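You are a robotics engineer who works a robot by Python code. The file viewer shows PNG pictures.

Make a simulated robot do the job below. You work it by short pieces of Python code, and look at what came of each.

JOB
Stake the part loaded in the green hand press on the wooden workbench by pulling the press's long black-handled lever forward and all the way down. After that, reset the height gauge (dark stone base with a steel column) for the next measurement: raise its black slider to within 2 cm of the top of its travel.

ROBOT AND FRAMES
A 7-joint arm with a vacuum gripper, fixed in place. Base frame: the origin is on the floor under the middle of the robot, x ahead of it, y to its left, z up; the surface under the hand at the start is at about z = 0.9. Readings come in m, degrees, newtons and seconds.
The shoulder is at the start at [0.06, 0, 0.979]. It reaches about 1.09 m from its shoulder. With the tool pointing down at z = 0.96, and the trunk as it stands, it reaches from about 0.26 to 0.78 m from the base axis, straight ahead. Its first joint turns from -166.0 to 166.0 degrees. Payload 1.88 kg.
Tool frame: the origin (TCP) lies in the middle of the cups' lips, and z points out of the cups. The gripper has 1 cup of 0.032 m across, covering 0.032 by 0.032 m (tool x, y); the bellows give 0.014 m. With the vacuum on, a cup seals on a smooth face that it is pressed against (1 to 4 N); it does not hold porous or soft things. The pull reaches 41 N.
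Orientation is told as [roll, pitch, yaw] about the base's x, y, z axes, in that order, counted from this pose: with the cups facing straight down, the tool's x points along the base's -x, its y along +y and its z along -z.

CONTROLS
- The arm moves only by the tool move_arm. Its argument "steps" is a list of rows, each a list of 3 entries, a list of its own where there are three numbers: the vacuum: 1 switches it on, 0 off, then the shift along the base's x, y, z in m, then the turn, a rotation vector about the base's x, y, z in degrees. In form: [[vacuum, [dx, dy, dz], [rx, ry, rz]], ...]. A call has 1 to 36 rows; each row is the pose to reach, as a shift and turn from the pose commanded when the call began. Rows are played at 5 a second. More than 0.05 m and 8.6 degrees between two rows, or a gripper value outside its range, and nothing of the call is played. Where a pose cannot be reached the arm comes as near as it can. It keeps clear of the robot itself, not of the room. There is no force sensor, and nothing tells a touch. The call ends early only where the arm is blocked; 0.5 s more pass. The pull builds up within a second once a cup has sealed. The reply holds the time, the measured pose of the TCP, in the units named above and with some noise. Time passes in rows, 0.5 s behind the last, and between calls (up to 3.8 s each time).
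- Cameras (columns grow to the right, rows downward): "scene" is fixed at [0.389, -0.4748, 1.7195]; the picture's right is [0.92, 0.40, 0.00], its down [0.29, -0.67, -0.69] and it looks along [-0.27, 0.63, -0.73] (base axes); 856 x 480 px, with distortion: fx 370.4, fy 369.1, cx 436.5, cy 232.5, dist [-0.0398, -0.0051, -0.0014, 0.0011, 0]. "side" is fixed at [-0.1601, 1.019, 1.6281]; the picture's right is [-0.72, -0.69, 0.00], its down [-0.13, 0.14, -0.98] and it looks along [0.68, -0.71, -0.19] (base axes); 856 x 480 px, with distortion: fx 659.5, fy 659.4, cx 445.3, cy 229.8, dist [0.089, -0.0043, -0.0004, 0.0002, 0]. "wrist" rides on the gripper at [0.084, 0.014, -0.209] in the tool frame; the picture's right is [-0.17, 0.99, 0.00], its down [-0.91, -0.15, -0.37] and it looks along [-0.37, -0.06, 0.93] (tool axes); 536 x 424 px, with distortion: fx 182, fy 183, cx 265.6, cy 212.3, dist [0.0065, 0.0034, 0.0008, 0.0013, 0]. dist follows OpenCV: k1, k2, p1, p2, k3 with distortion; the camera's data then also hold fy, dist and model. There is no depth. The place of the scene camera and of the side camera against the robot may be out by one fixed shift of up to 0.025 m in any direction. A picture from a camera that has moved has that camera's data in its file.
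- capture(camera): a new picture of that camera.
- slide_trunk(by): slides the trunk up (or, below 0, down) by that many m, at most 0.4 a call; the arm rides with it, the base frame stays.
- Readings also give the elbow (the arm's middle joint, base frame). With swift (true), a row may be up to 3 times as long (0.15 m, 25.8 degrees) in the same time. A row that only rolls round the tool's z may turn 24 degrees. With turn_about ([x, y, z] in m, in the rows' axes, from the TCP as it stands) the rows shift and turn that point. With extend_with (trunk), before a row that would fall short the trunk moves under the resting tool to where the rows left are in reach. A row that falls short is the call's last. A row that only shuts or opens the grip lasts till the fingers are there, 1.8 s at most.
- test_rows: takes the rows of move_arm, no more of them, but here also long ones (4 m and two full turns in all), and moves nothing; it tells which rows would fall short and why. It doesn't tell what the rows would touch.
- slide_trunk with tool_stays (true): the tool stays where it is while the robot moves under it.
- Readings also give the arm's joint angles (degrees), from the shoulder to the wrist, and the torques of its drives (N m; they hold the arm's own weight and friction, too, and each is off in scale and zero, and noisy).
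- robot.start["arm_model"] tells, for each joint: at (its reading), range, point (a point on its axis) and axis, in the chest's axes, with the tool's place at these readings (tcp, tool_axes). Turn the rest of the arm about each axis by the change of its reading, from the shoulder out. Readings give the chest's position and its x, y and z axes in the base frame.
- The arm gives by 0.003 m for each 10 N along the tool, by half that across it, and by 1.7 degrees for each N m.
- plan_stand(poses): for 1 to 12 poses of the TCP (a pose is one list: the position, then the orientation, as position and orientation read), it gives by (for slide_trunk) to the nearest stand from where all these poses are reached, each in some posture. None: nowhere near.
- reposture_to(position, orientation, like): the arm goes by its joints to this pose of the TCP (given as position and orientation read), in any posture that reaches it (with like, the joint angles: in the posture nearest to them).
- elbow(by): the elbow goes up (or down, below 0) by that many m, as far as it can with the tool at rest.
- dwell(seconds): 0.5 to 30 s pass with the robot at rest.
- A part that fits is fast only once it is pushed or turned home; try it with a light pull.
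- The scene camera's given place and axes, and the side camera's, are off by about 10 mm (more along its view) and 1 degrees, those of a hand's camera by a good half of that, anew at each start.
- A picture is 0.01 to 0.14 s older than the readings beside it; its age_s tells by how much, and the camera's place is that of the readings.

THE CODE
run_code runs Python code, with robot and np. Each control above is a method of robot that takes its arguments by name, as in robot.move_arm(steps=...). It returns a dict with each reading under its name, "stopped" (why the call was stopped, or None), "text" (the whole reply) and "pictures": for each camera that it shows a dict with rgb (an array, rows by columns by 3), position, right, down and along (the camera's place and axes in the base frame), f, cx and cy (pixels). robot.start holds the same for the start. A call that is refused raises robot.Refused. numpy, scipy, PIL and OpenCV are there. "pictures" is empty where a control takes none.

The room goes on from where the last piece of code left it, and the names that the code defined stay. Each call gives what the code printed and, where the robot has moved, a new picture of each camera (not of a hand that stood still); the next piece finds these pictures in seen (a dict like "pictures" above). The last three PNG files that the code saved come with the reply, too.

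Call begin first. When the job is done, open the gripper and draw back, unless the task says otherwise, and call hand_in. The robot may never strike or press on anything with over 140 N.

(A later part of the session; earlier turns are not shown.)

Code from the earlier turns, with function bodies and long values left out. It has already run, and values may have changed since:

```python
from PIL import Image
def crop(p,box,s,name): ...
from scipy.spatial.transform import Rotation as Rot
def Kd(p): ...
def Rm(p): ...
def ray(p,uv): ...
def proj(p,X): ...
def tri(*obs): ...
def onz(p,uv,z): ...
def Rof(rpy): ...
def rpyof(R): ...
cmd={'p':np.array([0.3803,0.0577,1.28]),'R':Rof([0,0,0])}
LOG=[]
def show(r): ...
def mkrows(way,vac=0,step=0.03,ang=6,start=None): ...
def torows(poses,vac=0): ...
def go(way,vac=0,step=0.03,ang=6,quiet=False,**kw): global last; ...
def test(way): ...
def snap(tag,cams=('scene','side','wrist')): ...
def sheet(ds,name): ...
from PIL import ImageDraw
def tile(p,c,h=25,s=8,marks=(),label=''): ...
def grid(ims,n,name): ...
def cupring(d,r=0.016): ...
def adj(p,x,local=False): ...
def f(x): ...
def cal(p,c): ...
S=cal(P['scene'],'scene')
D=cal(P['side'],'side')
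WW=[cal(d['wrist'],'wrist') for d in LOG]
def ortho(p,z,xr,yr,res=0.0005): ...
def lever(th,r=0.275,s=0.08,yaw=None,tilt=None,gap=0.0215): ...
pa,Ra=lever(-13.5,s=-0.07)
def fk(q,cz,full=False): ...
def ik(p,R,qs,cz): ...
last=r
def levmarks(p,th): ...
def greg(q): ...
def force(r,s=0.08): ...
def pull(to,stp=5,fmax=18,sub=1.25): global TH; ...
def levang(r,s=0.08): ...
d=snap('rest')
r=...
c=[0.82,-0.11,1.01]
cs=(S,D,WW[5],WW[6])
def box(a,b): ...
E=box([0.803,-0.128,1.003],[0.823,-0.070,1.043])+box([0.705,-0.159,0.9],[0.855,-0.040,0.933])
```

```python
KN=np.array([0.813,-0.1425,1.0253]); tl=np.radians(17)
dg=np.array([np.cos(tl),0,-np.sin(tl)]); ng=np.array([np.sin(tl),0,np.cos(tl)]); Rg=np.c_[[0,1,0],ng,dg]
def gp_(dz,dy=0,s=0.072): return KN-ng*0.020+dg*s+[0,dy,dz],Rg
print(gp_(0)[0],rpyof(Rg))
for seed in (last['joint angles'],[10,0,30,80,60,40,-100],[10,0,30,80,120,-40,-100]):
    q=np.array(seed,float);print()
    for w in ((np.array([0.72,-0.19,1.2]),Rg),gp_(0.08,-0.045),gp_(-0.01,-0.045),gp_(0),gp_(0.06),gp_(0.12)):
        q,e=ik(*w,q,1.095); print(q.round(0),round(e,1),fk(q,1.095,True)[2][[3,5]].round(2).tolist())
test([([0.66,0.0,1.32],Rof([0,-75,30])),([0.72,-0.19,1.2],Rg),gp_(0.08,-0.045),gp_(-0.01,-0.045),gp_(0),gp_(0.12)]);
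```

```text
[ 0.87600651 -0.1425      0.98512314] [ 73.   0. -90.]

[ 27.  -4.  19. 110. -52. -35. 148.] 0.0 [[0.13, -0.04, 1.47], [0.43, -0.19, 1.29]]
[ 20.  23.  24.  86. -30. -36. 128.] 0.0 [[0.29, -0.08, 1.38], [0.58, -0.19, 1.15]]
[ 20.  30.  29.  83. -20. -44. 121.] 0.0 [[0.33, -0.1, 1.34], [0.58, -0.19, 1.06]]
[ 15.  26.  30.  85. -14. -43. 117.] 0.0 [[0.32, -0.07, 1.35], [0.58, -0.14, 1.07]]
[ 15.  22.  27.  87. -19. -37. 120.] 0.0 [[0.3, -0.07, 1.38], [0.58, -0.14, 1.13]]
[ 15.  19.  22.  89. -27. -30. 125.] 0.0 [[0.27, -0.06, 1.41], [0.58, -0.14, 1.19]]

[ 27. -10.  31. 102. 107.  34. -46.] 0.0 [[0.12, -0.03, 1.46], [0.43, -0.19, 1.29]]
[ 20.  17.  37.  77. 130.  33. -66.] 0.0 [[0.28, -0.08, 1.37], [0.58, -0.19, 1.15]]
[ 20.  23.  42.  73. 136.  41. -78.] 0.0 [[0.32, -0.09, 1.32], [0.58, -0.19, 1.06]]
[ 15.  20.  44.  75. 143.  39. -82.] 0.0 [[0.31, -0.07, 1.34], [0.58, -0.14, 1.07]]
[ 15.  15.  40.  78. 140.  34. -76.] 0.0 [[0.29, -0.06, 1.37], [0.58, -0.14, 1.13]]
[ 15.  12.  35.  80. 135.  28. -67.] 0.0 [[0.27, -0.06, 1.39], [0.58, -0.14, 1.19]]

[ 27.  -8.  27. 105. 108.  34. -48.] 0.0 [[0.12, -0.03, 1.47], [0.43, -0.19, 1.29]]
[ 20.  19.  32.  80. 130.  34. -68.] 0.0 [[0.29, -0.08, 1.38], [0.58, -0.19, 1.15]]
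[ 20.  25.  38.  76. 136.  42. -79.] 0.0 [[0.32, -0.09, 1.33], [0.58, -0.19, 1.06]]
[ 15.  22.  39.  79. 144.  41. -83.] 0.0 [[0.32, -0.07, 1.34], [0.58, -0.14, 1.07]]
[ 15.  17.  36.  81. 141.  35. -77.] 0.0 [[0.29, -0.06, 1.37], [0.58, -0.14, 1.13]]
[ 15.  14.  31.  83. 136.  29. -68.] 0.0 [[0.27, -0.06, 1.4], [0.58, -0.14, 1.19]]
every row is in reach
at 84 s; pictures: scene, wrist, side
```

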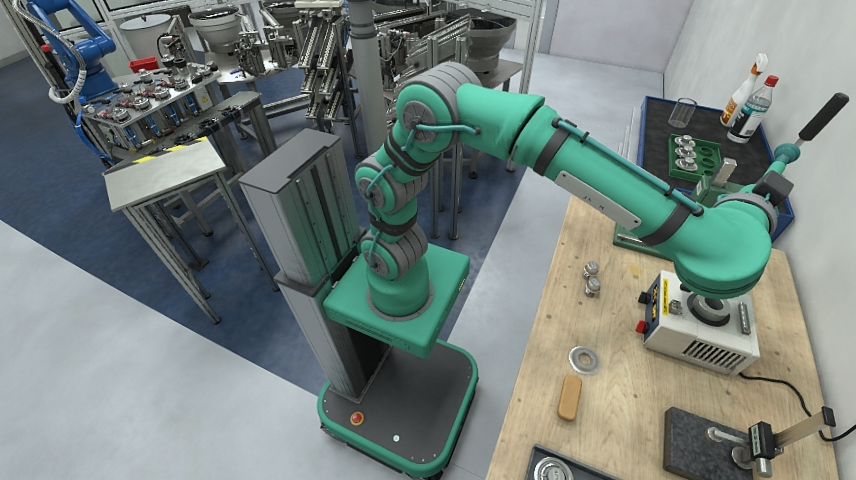

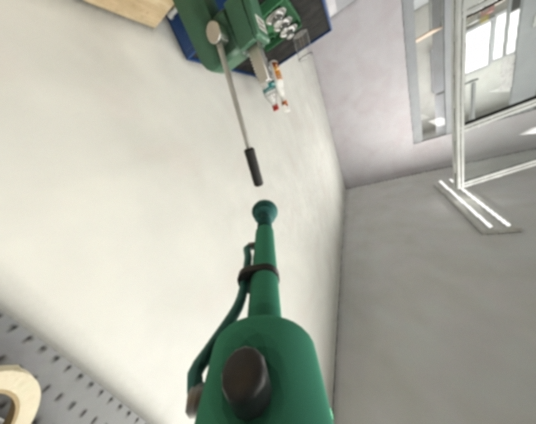

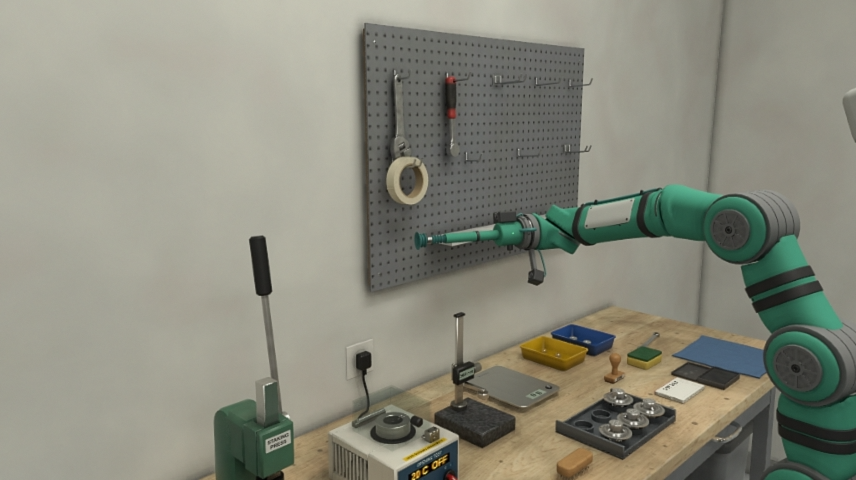

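```python
r=go([([0.66,0.0,1.32],Rof([0,-75,30])),([0.72,-0.19,1.2],Rg)])
r=go([gp_(0.05,-0.045)],step=0.02); d=snap('g0'); print(force(r))
def knobm(p,dz=0):
    a=np.linspace(0,2*np.pi,24)
    return [proj(p,np.c_[0.813+0.011*np.cos(a),np.full(24,y),1.0253+dz+0.011*np.sin(a)]) for y in (-0.128,-0.154)]
w=cal(d['wrist'],'wrist'); tile(w,proj(w,KN)[0],h=70,s=6,marks=knobm(w)).save('a.png')
```

```text
{'time': 89.5, 'position': [0.7185, -0.1898, 1.2001], 'orientation': [73.1, 0.1, -89.8], 'joint angles': [27.6, -4.5, 20.2, 108.9, -52.8, -35.3, 148.6], 'joint torques': [-0.36, -8.83, -11.74, -6.97, 0.6, -0.21, -0.05], 'stopped': None} chest z 1.0953
  err mm [-1.5  0.2  0.1] deg [ 0.1 -0.1  0.2]
{'time': 92.4, 'position': [0.8752, -0.1878, 1.0338], 'orientation': [73.1, 0.1, -89.8], 'joint angles': [19.9, 23.3, 28.8, 83.3, -27.3, -38.3, 126.3], 'joint torques': [0.29, -15.58, -14.55, -6.22, 0.39, -0.52, -0.07], 'stopped': None} chest z 1.0953
  err mm [-0.8 -0.3 -1.3] deg [ 0.1 -0.1  0.2]
[-0.76313129 -0.24306659 -0.19992604]
at 92 s; pictures: scene, wrist, side, a.png
```

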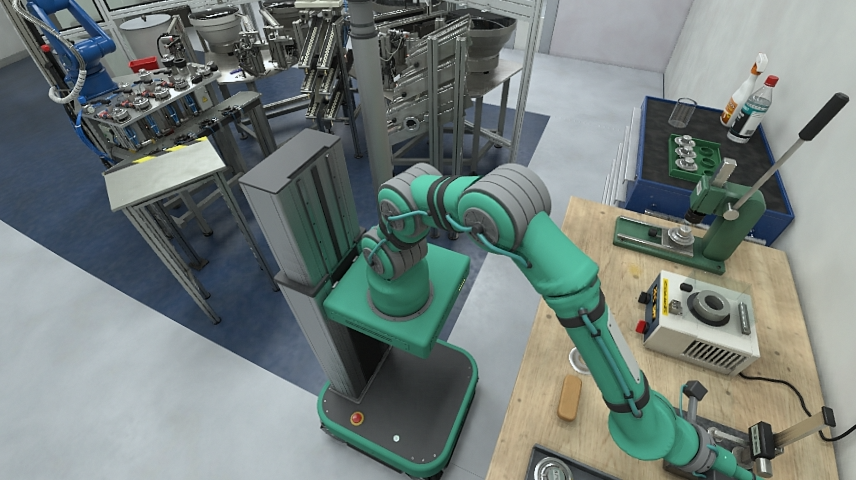

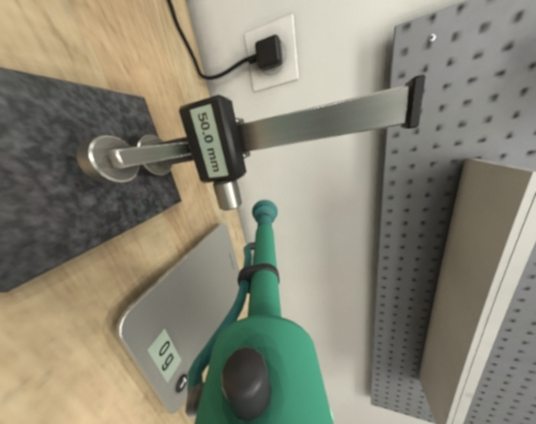

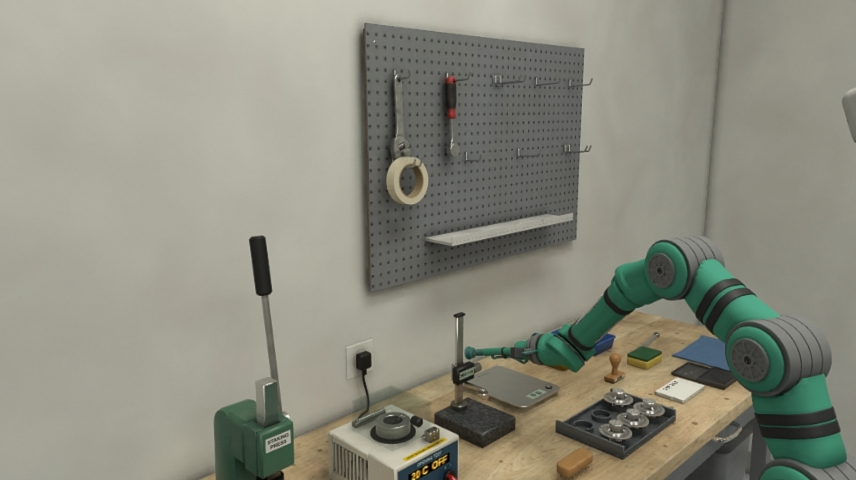

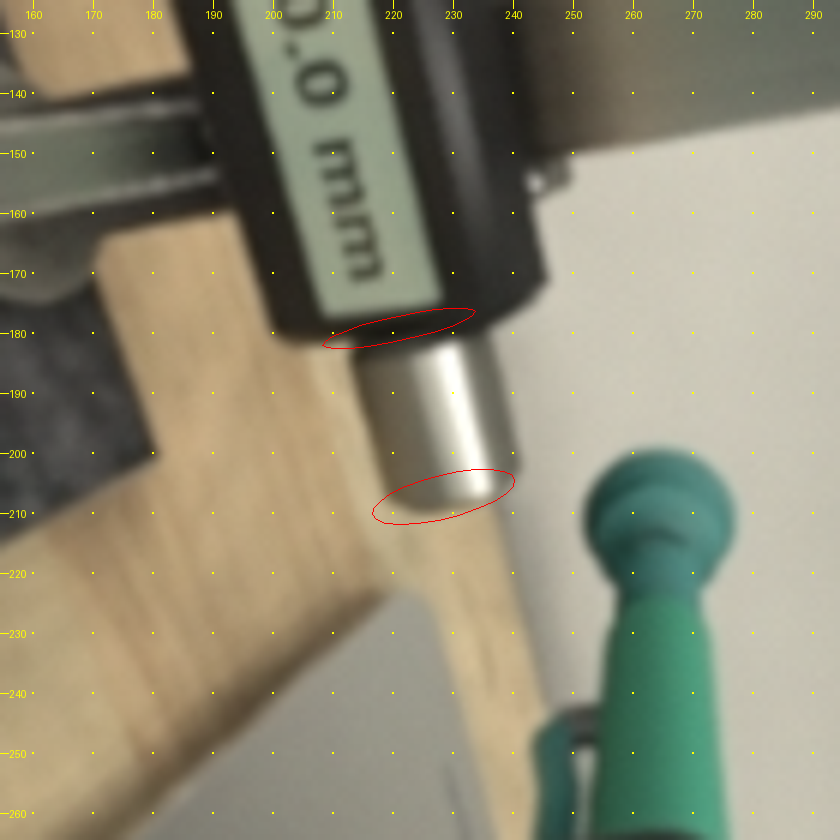

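```python
r=go([gp_(-0.009,-0.045)],step=0.01); print(force(r)); d=snap('g1')
r=go([gp_(-0.009,0.0)],step=0.005); print(force(r)); d=snap('g2')
w=cal(d['wrist'],'wrist'); tile(w,proj(w,KN)[0],h=70,s=6,marks=knobm(w)).save('a.png')
grid([tile(d['scene'],(760,450),h=40,s=8),tile(d['side'],(468,378),h=40,s=8)],2,'b.png')
```

```text
{'time': 93.9, 'position': [0.8753, -0.189, 0.9744], 'orientation': [73.1, 0.1, -89.8], 'joint angles': [20.0, 27.7, 32.1, 81.0, -21.5, -43.7, 122.3], 'joint torques': [0.25, -15.83, -14.71, -6.0, 0.33, -0.49, -0.05], 'stopped': None} chest z 1.0953
  err mm [-0.7 -1.5 -1.7] deg [ 0.1 -0.1  0.2]
[ 0.37134719 -0.4288793  -0.68063759]
{'time': 96.0, 'position': [0.8757, -0.1435, 0.9753], 'orientation': [73.1, 0.1, -89.8], 'joint angles': [15.4, 25.3, 34.0, 82.7, -14.0, -43.1, 117.2], 'joint torques': [0.27, -15.76, -14.55, -5.77, 0.17, -0.5, -0.04], 'stopped': None} chest z 1.0953
  err mm [-0.3 -1.  -0.8] deg [ 0.1 -0.1  0.2]
[-0.70403962 -0.16372402 -0.30784495]
at 96 s; pictures: scene, wrist, side, a.png, b.png
```

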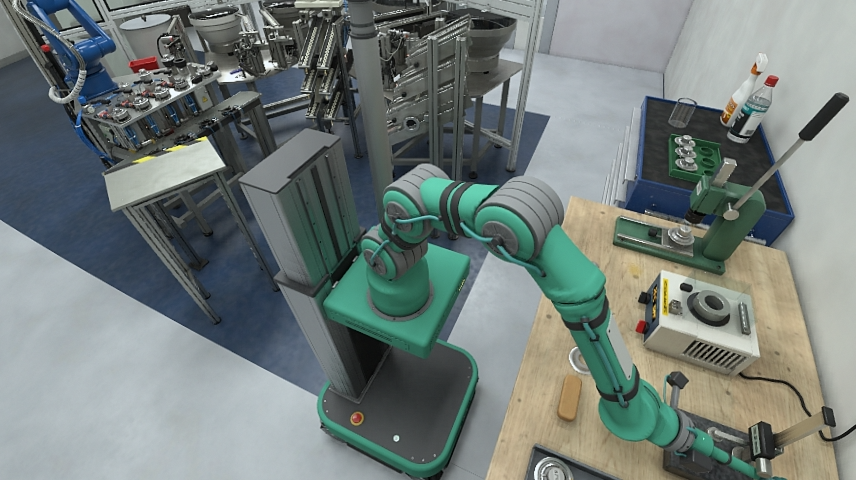

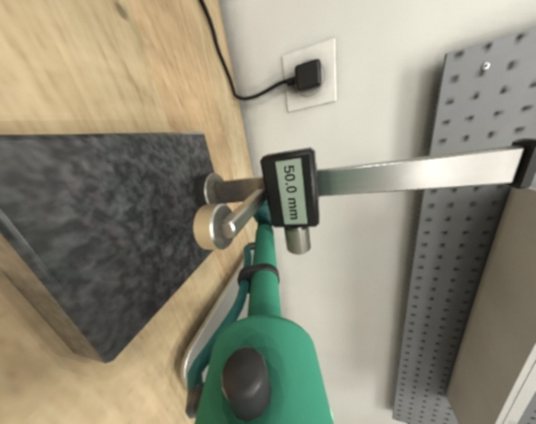

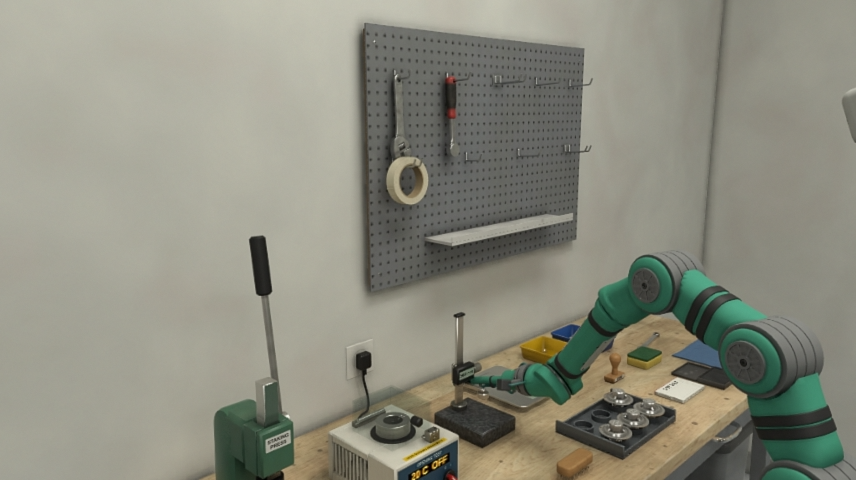

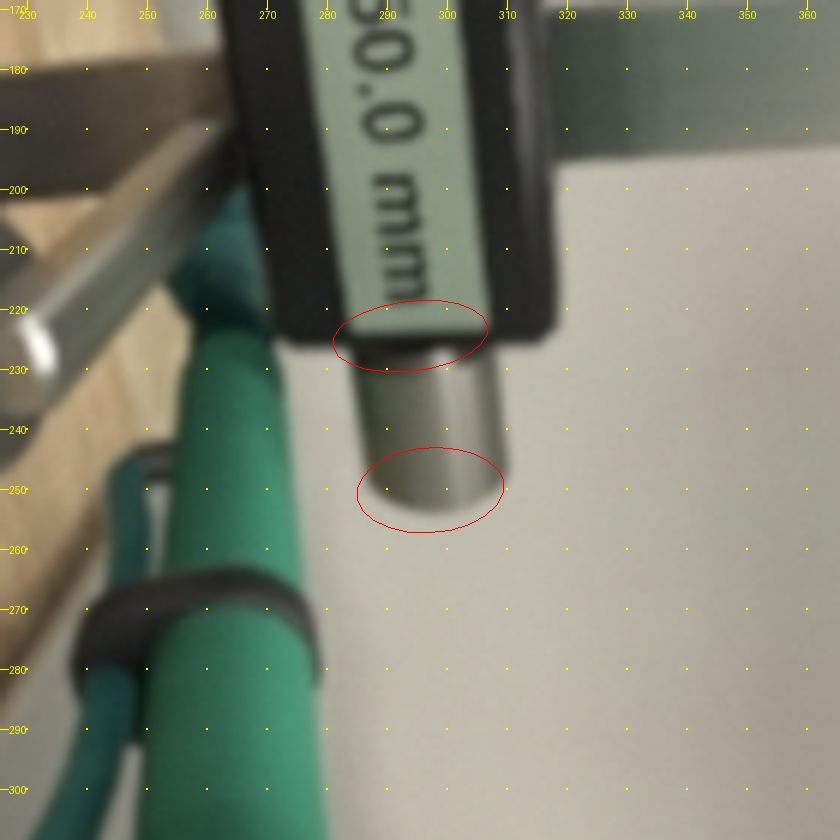

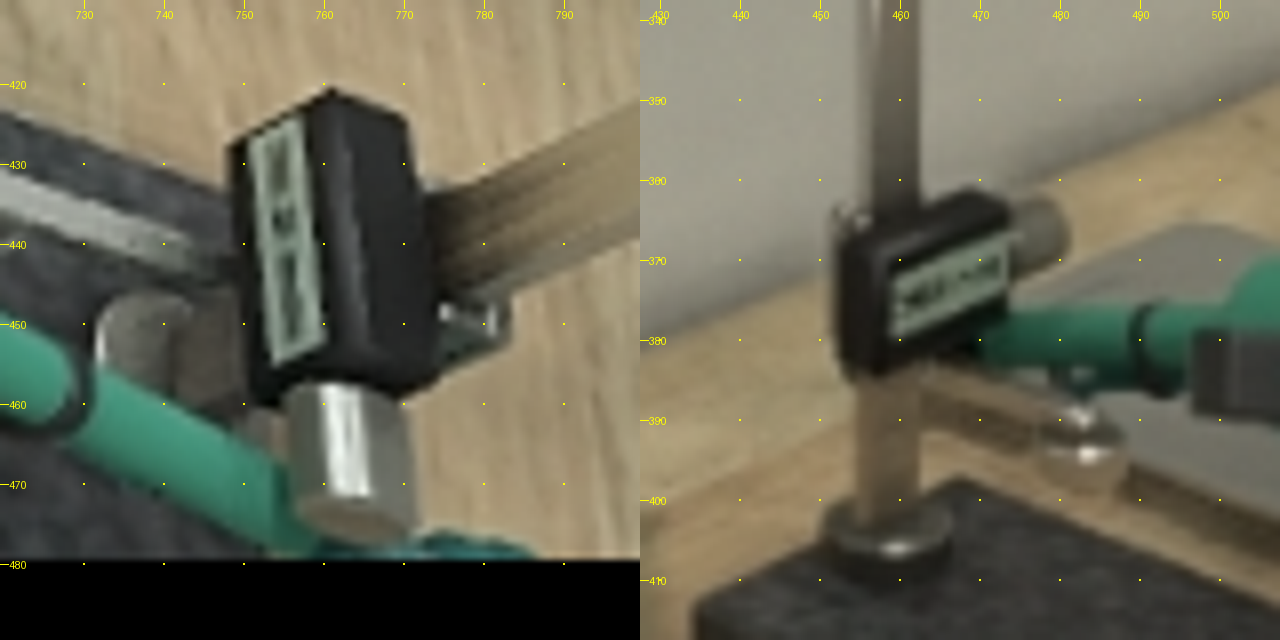

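```python
DZ=-0.009; GL=[]
def lift(to,stp=0.01,fmax=10):
    global DZ
    while DZ<to-1e-6:
        DZ=min(to,DZ+stp); r=go([gp_(DZ,0.0025)],step=0.003,quiet=True)
        Fv=force(r,0.072); err=np.array(r['position'])-cmd['p']
        GL.append((DZ,robot.capture(camera='wrist')['pictures']['wrist']))
        print(round(DZ,4),'F',Fv.round(1),'err',(err*1000).round(1),r['orientation'])
        if r['stopped'] or Fv[2]>fmax or err[2]<-0.007: break
def disp(n,name):
    ims=[]
    for z,p in GL[-n:]:
        im=Image.fromarray(p['rgb']).crop((180,110,400,290)).rotate(90,expand=True).resize((360,440),Image.LANCZOS); ImageDraw.Draw(im).text((5,5),f'{z:.3f}',fill='red'); ims.append(im)
    grid(ims,min(n,4),name)
lift(0.031); disp(4,'a.png')
```

```text
0.001 F [ 0.8  0.2 -0.5] err [ 0.7  0.7 -0.6] [73.1, 0.1, -89.8]
0.011 F [ 1.9 -1.4  2.1] err [ 1.3 -0.1 -0.7] [73.4, 0.2, -89.9]
0.021 F [ 1.8 -2.4  2. ] err [-0.2 -0.4 -0.5] [73.5, 0.0, -90.1]
0.031 F [1.5 0.9 2.5] err [-0.4 -0.4 -1.3] [73.6, 0.1, -89.8]
at 101 s; pictures: scene, wrist, side, a.png
```

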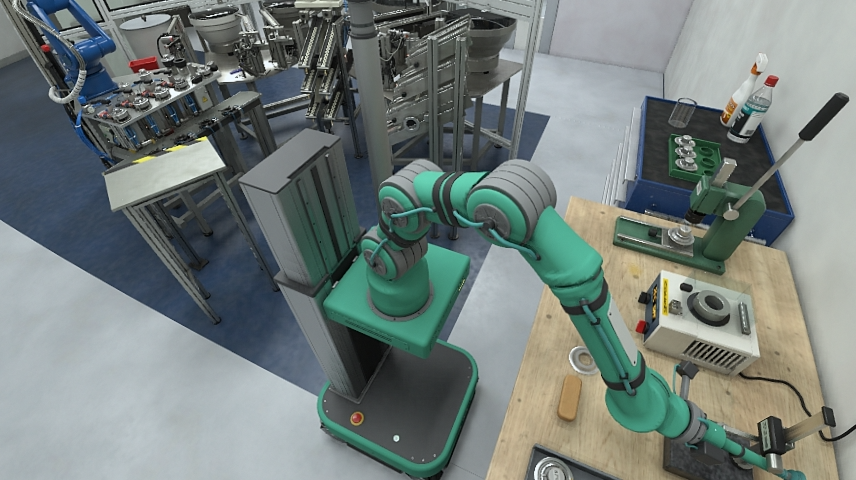

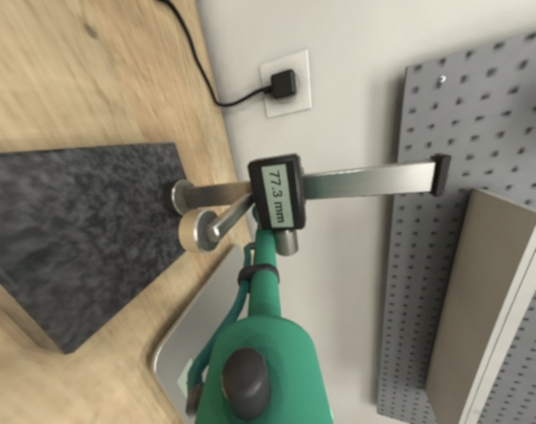

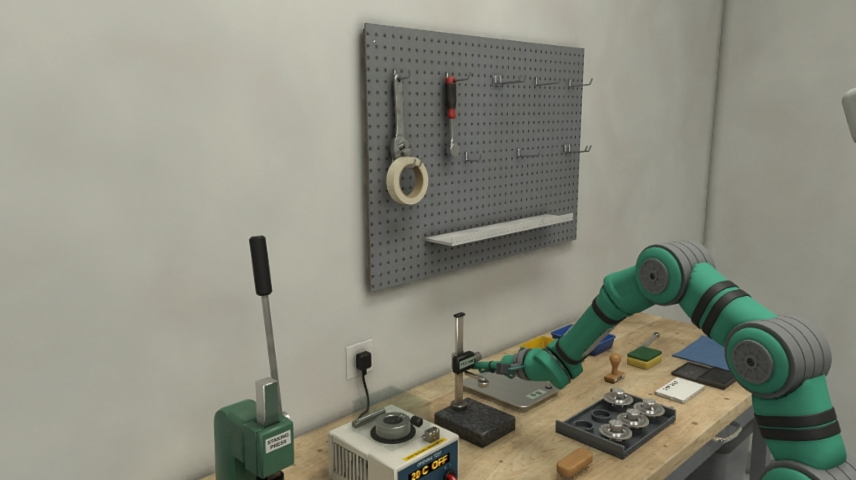

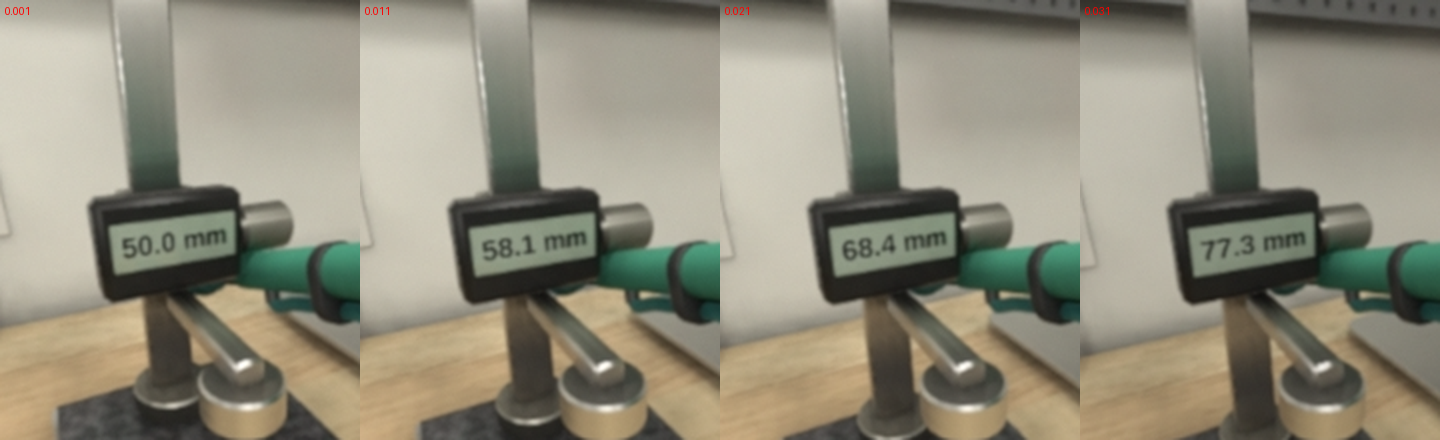

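```python
lift(0.081,fmax=6)
if DZ>0.0805: lift(0.105,stp=0.004,fmax=6)
disp(8,'a.png')
```

```text
0.041 F [1.9 1.3 2.5] err [-0.7 -0.9 -1. ] [73.6, 0.2, -89.8]
0.051 F [2.8 2.  2. ] err [ 0.5 -0.2 -0.8] [73.7, 0.1, -89.7]
0.061 F [ 2.8 -1.6  1.9] err [-0.3 -0.2 -0.2] [73.6, 0.0, -89.9]
0.071 F [-0.3  0.8  2.5] err [ 0.4 -0.7 -2. ] [73.3, 0.3, -89.7]
0.081 F [ 2.3 -1.9  2.1] err [-0.8  0.4 -0.6] [73.5, 0.0, -89.9]
0.085 F [ 2.7 -2.8  2.3] err [-0.9 -0.9 -1.9] [73.4, 0.0, -90.0]
0.089 F [ 2.1 -3.5  2.4] err [-0.4  0.4 -2. ] [73.4, 0.0, -89.9]
0.093 F [ 0.9 -0.8  2.4] err [ 0.6 -1.2 -1.1] [73.4, 0.1, -90.0]
0.097 F [ 1.8 -3.   7. ] err [ 0.4 -0.2 -4.1] [73.6, 0.0, -90.0]
at 109 s; pictures: scene, wrist, side, a.png
```

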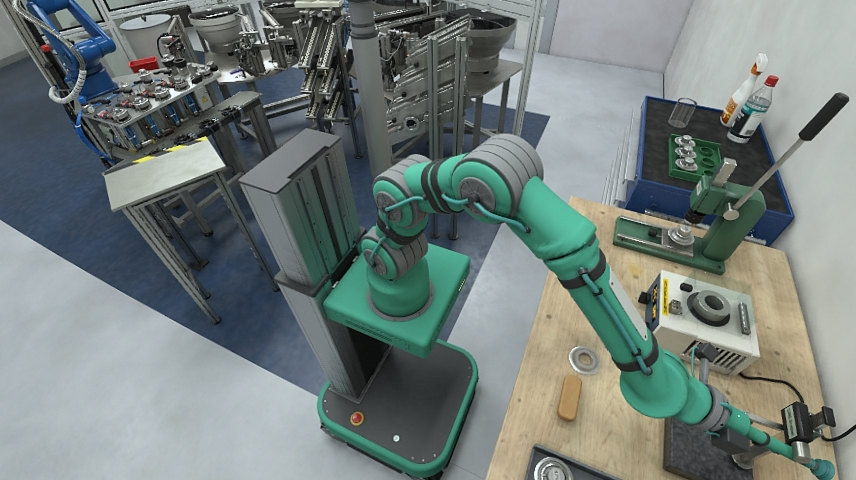

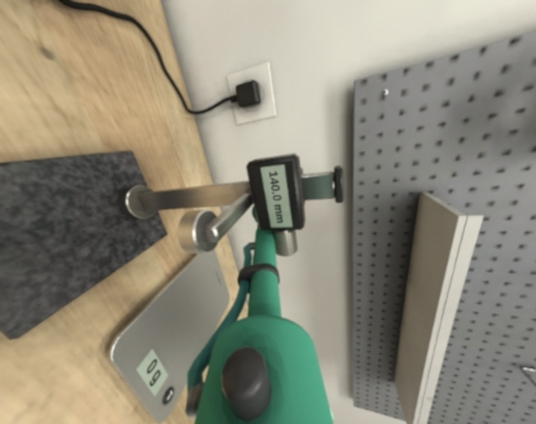

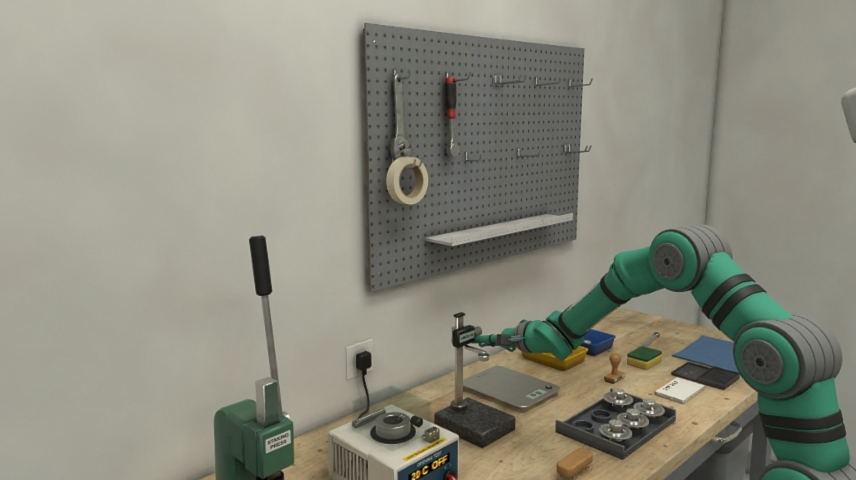

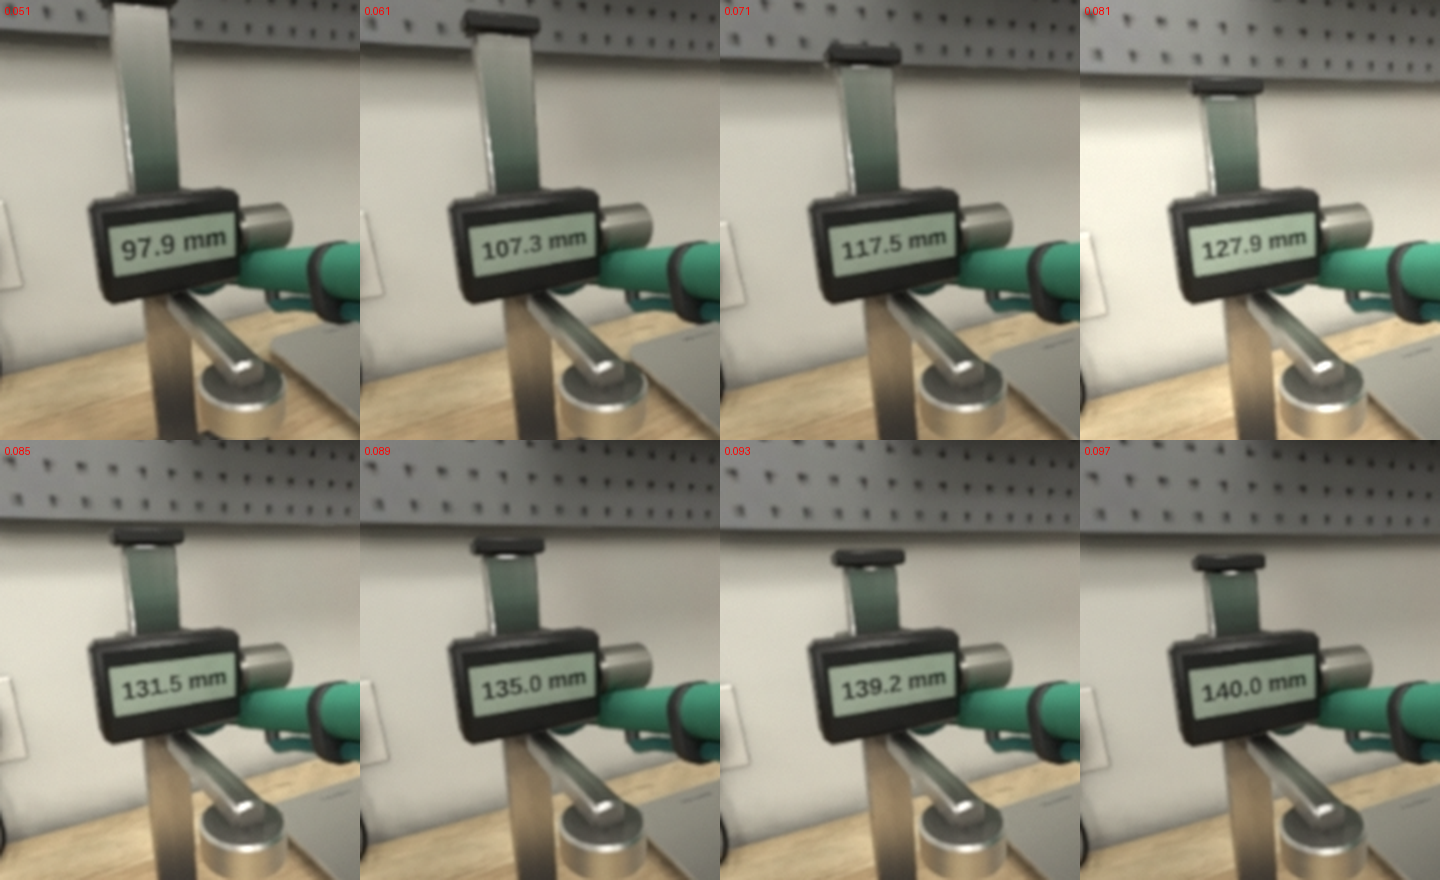

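```python
r=go([gp_(0.080,0.0025)],step=0.004); GL.append((0.08,robot.capture(camera='wrist')['pictures']['wrist']))
r=go([gp_(0.080,-0.045)],step=0.008)
r=robot.dwell(seconds=8); last=r; d=snap('g3')
Image.fromarray(d['wrist']['rgb']).crop((180,60,400,260)).rotate(90,expand=True).resize((600,660),Image.LANCZOS).save('a.png')
```

```text
{'time': 110.6, 'position': [0.8773, -0.1418, 1.0651], 'orientation': [73.1, 0.1, -89.8], 'joint angles': [15.2, 18.7, 28.9, 85.6, -22.4, -34.1, 122.0], 'joint torques': [0.23, -14.56, -14.68, -6.83, 0.34, -0.53, -0.04], 'stopped': None} chest z 1.0967
  err mm [ 1.3 -1.8 -0. ] deg [ 0.1 -0.1  0.2]
{'time': 112.8, 'position': [0.8738, -0.1881, 1.0651], 'orientation': [73.0, 0.1, -89.8], 'joint angles': [19.8, 21.4, 26.6, 84.3, -31.0, -35.5, 129.0], 'joint torques': [-0.28, -14.95, -14.71, -6.45, 0.27, -0.36, -0.04], 'stopped': None} chest z 1.0967
  err mm [-2.2 -0.6 -0. ] deg [0.1 0.  0.2]
at 121 s; pictures: scene, wrist, side, a.png
```

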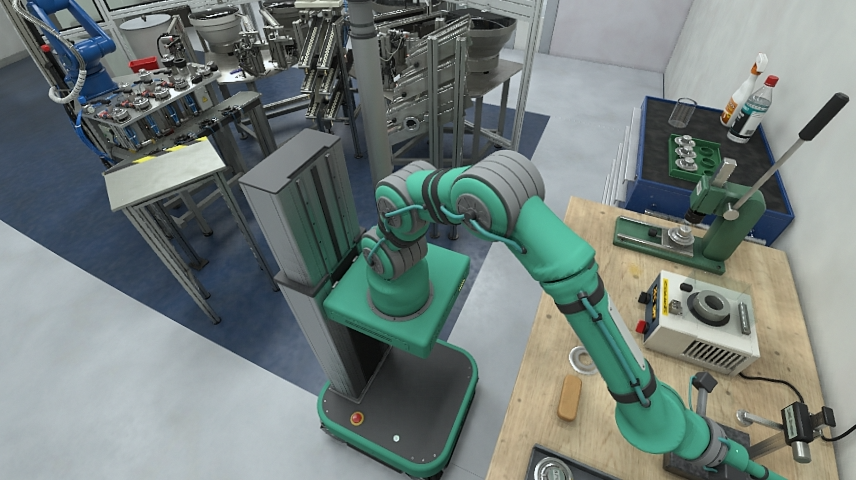

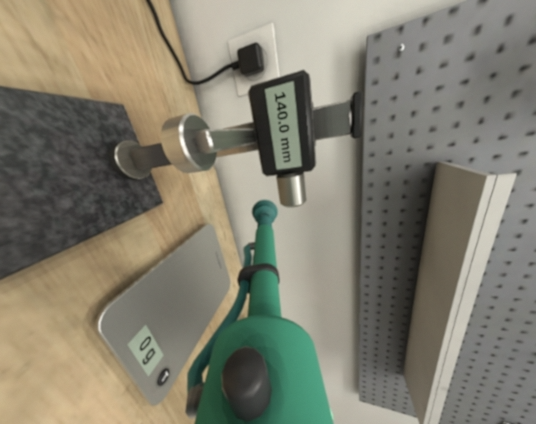

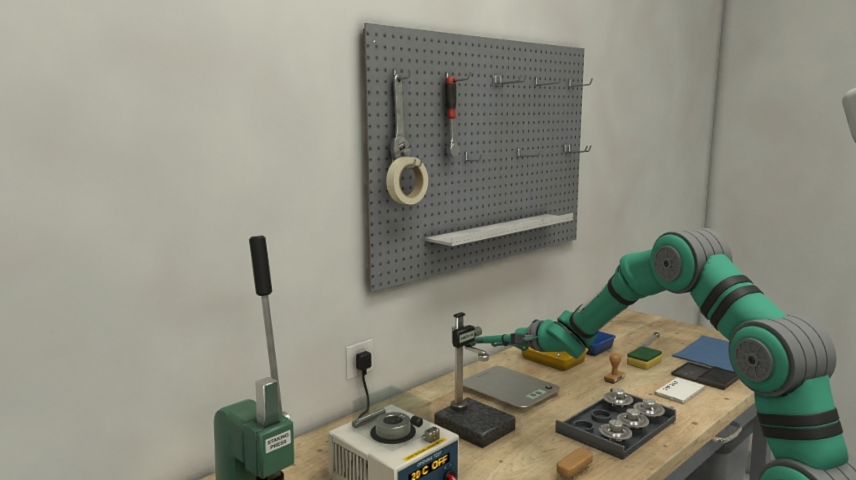

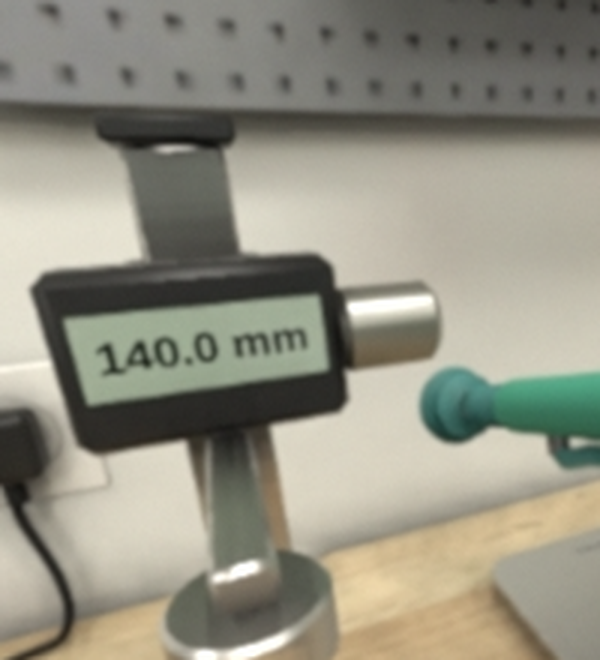

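```python
r=go([(cmd['p']-dg*0.14,Rg),([0.60,-0.15,1.28],Rg)],step=0.02)
r=go([([0.52,-0.05,1.35],Rot.from_euler('y',20,degrees=True).as_matrix()@Rg)])
d=snap('end')
Image.fromarray(np.vstack([np.hstack([x['scene']['rgb'][:,480:],x['side']['rgb'][:,190:]]) for x in (LOG[0],d)])).save('a.png')
```

```text
{'time': 125.1, 'position': [0.5997, -0.1485, 1.282], 'orientation': [73.1, 0.2, -89.9], 'joint angles': [31.2, -21.2, 7.9, 126.1, -75.7, -34.8, 172.6], 'joint torques': [0.24, -3.04, -8.03, -7.65, 0.52, -0.14, 0.05], 'stopped': None} chest z 1.0955
  err mm [-0.3  1.5  2. ] deg [ 0.2 -0.1  0.1]
{'time': 126.6, 'position': [0.6001, -0.1463, 1.2819], 'orientation': [72.5, -0.1, -89.8], 'joint angles': [30.9, -21.2, 7.9, 126.4, -76.1, -34.3, 172.6], 'joint torques': [0.63, -2.94, -8.08, -7.84, 0.66, -0.13, -0.06], 'stopped': None} chest z 1.0989
  err mm [ 80.1 -96.3 -68.1] deg [ -0.06 -19.5    0.22]
at 127 s; pictures: scene, wrist, side, a.png
```

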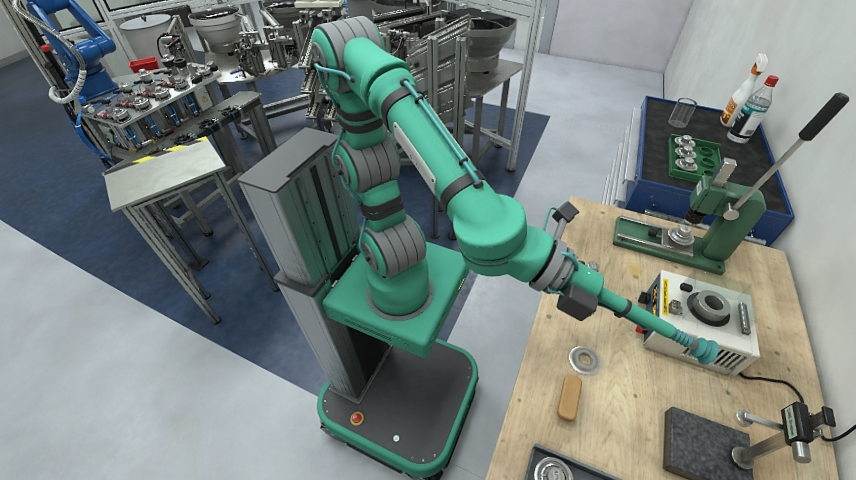

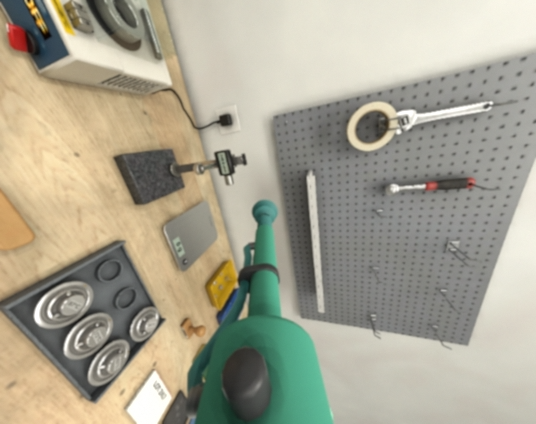

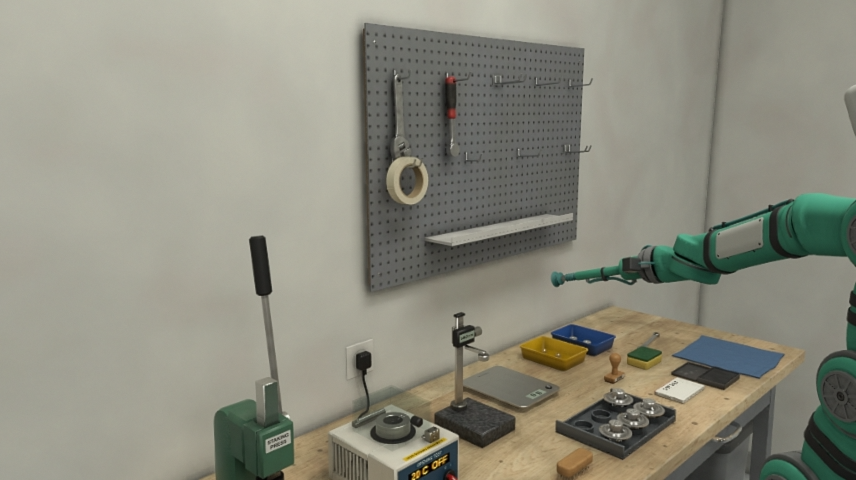

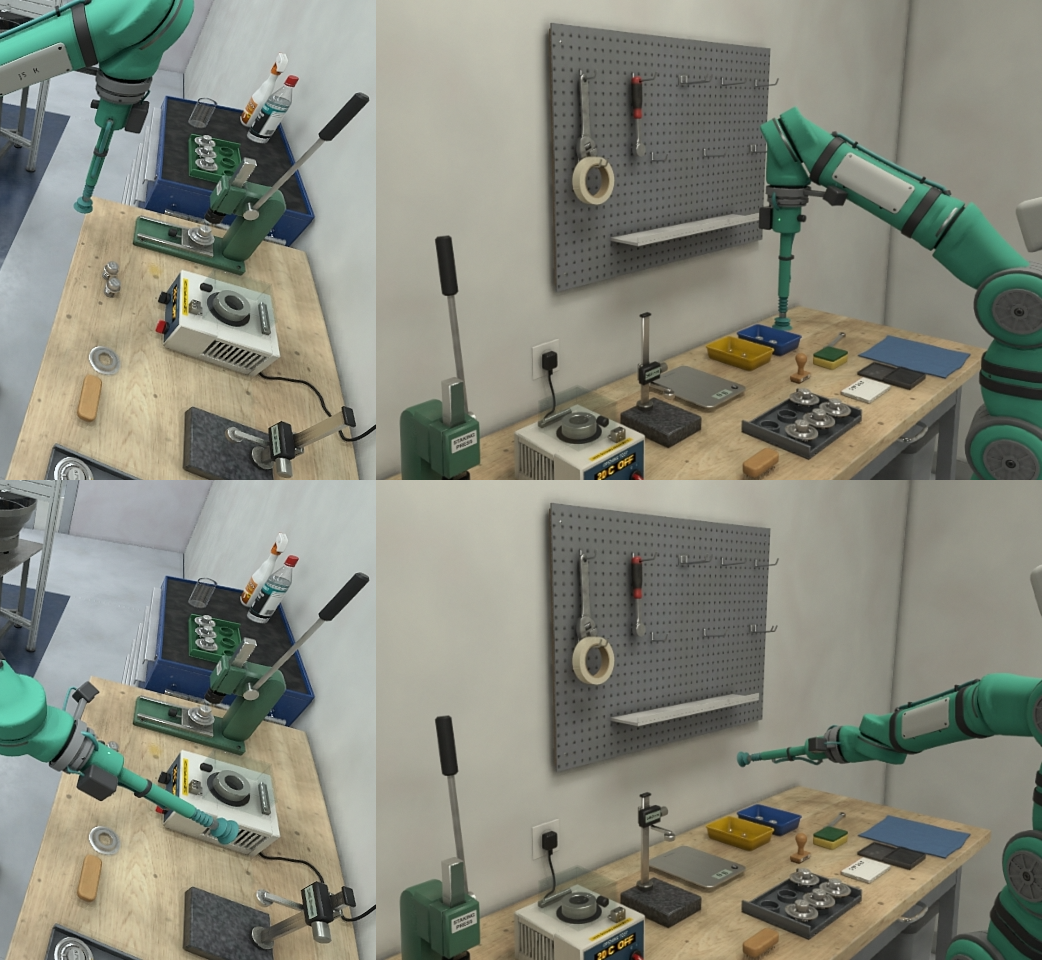

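Request:
hand_in()

```text
Handed in.
```

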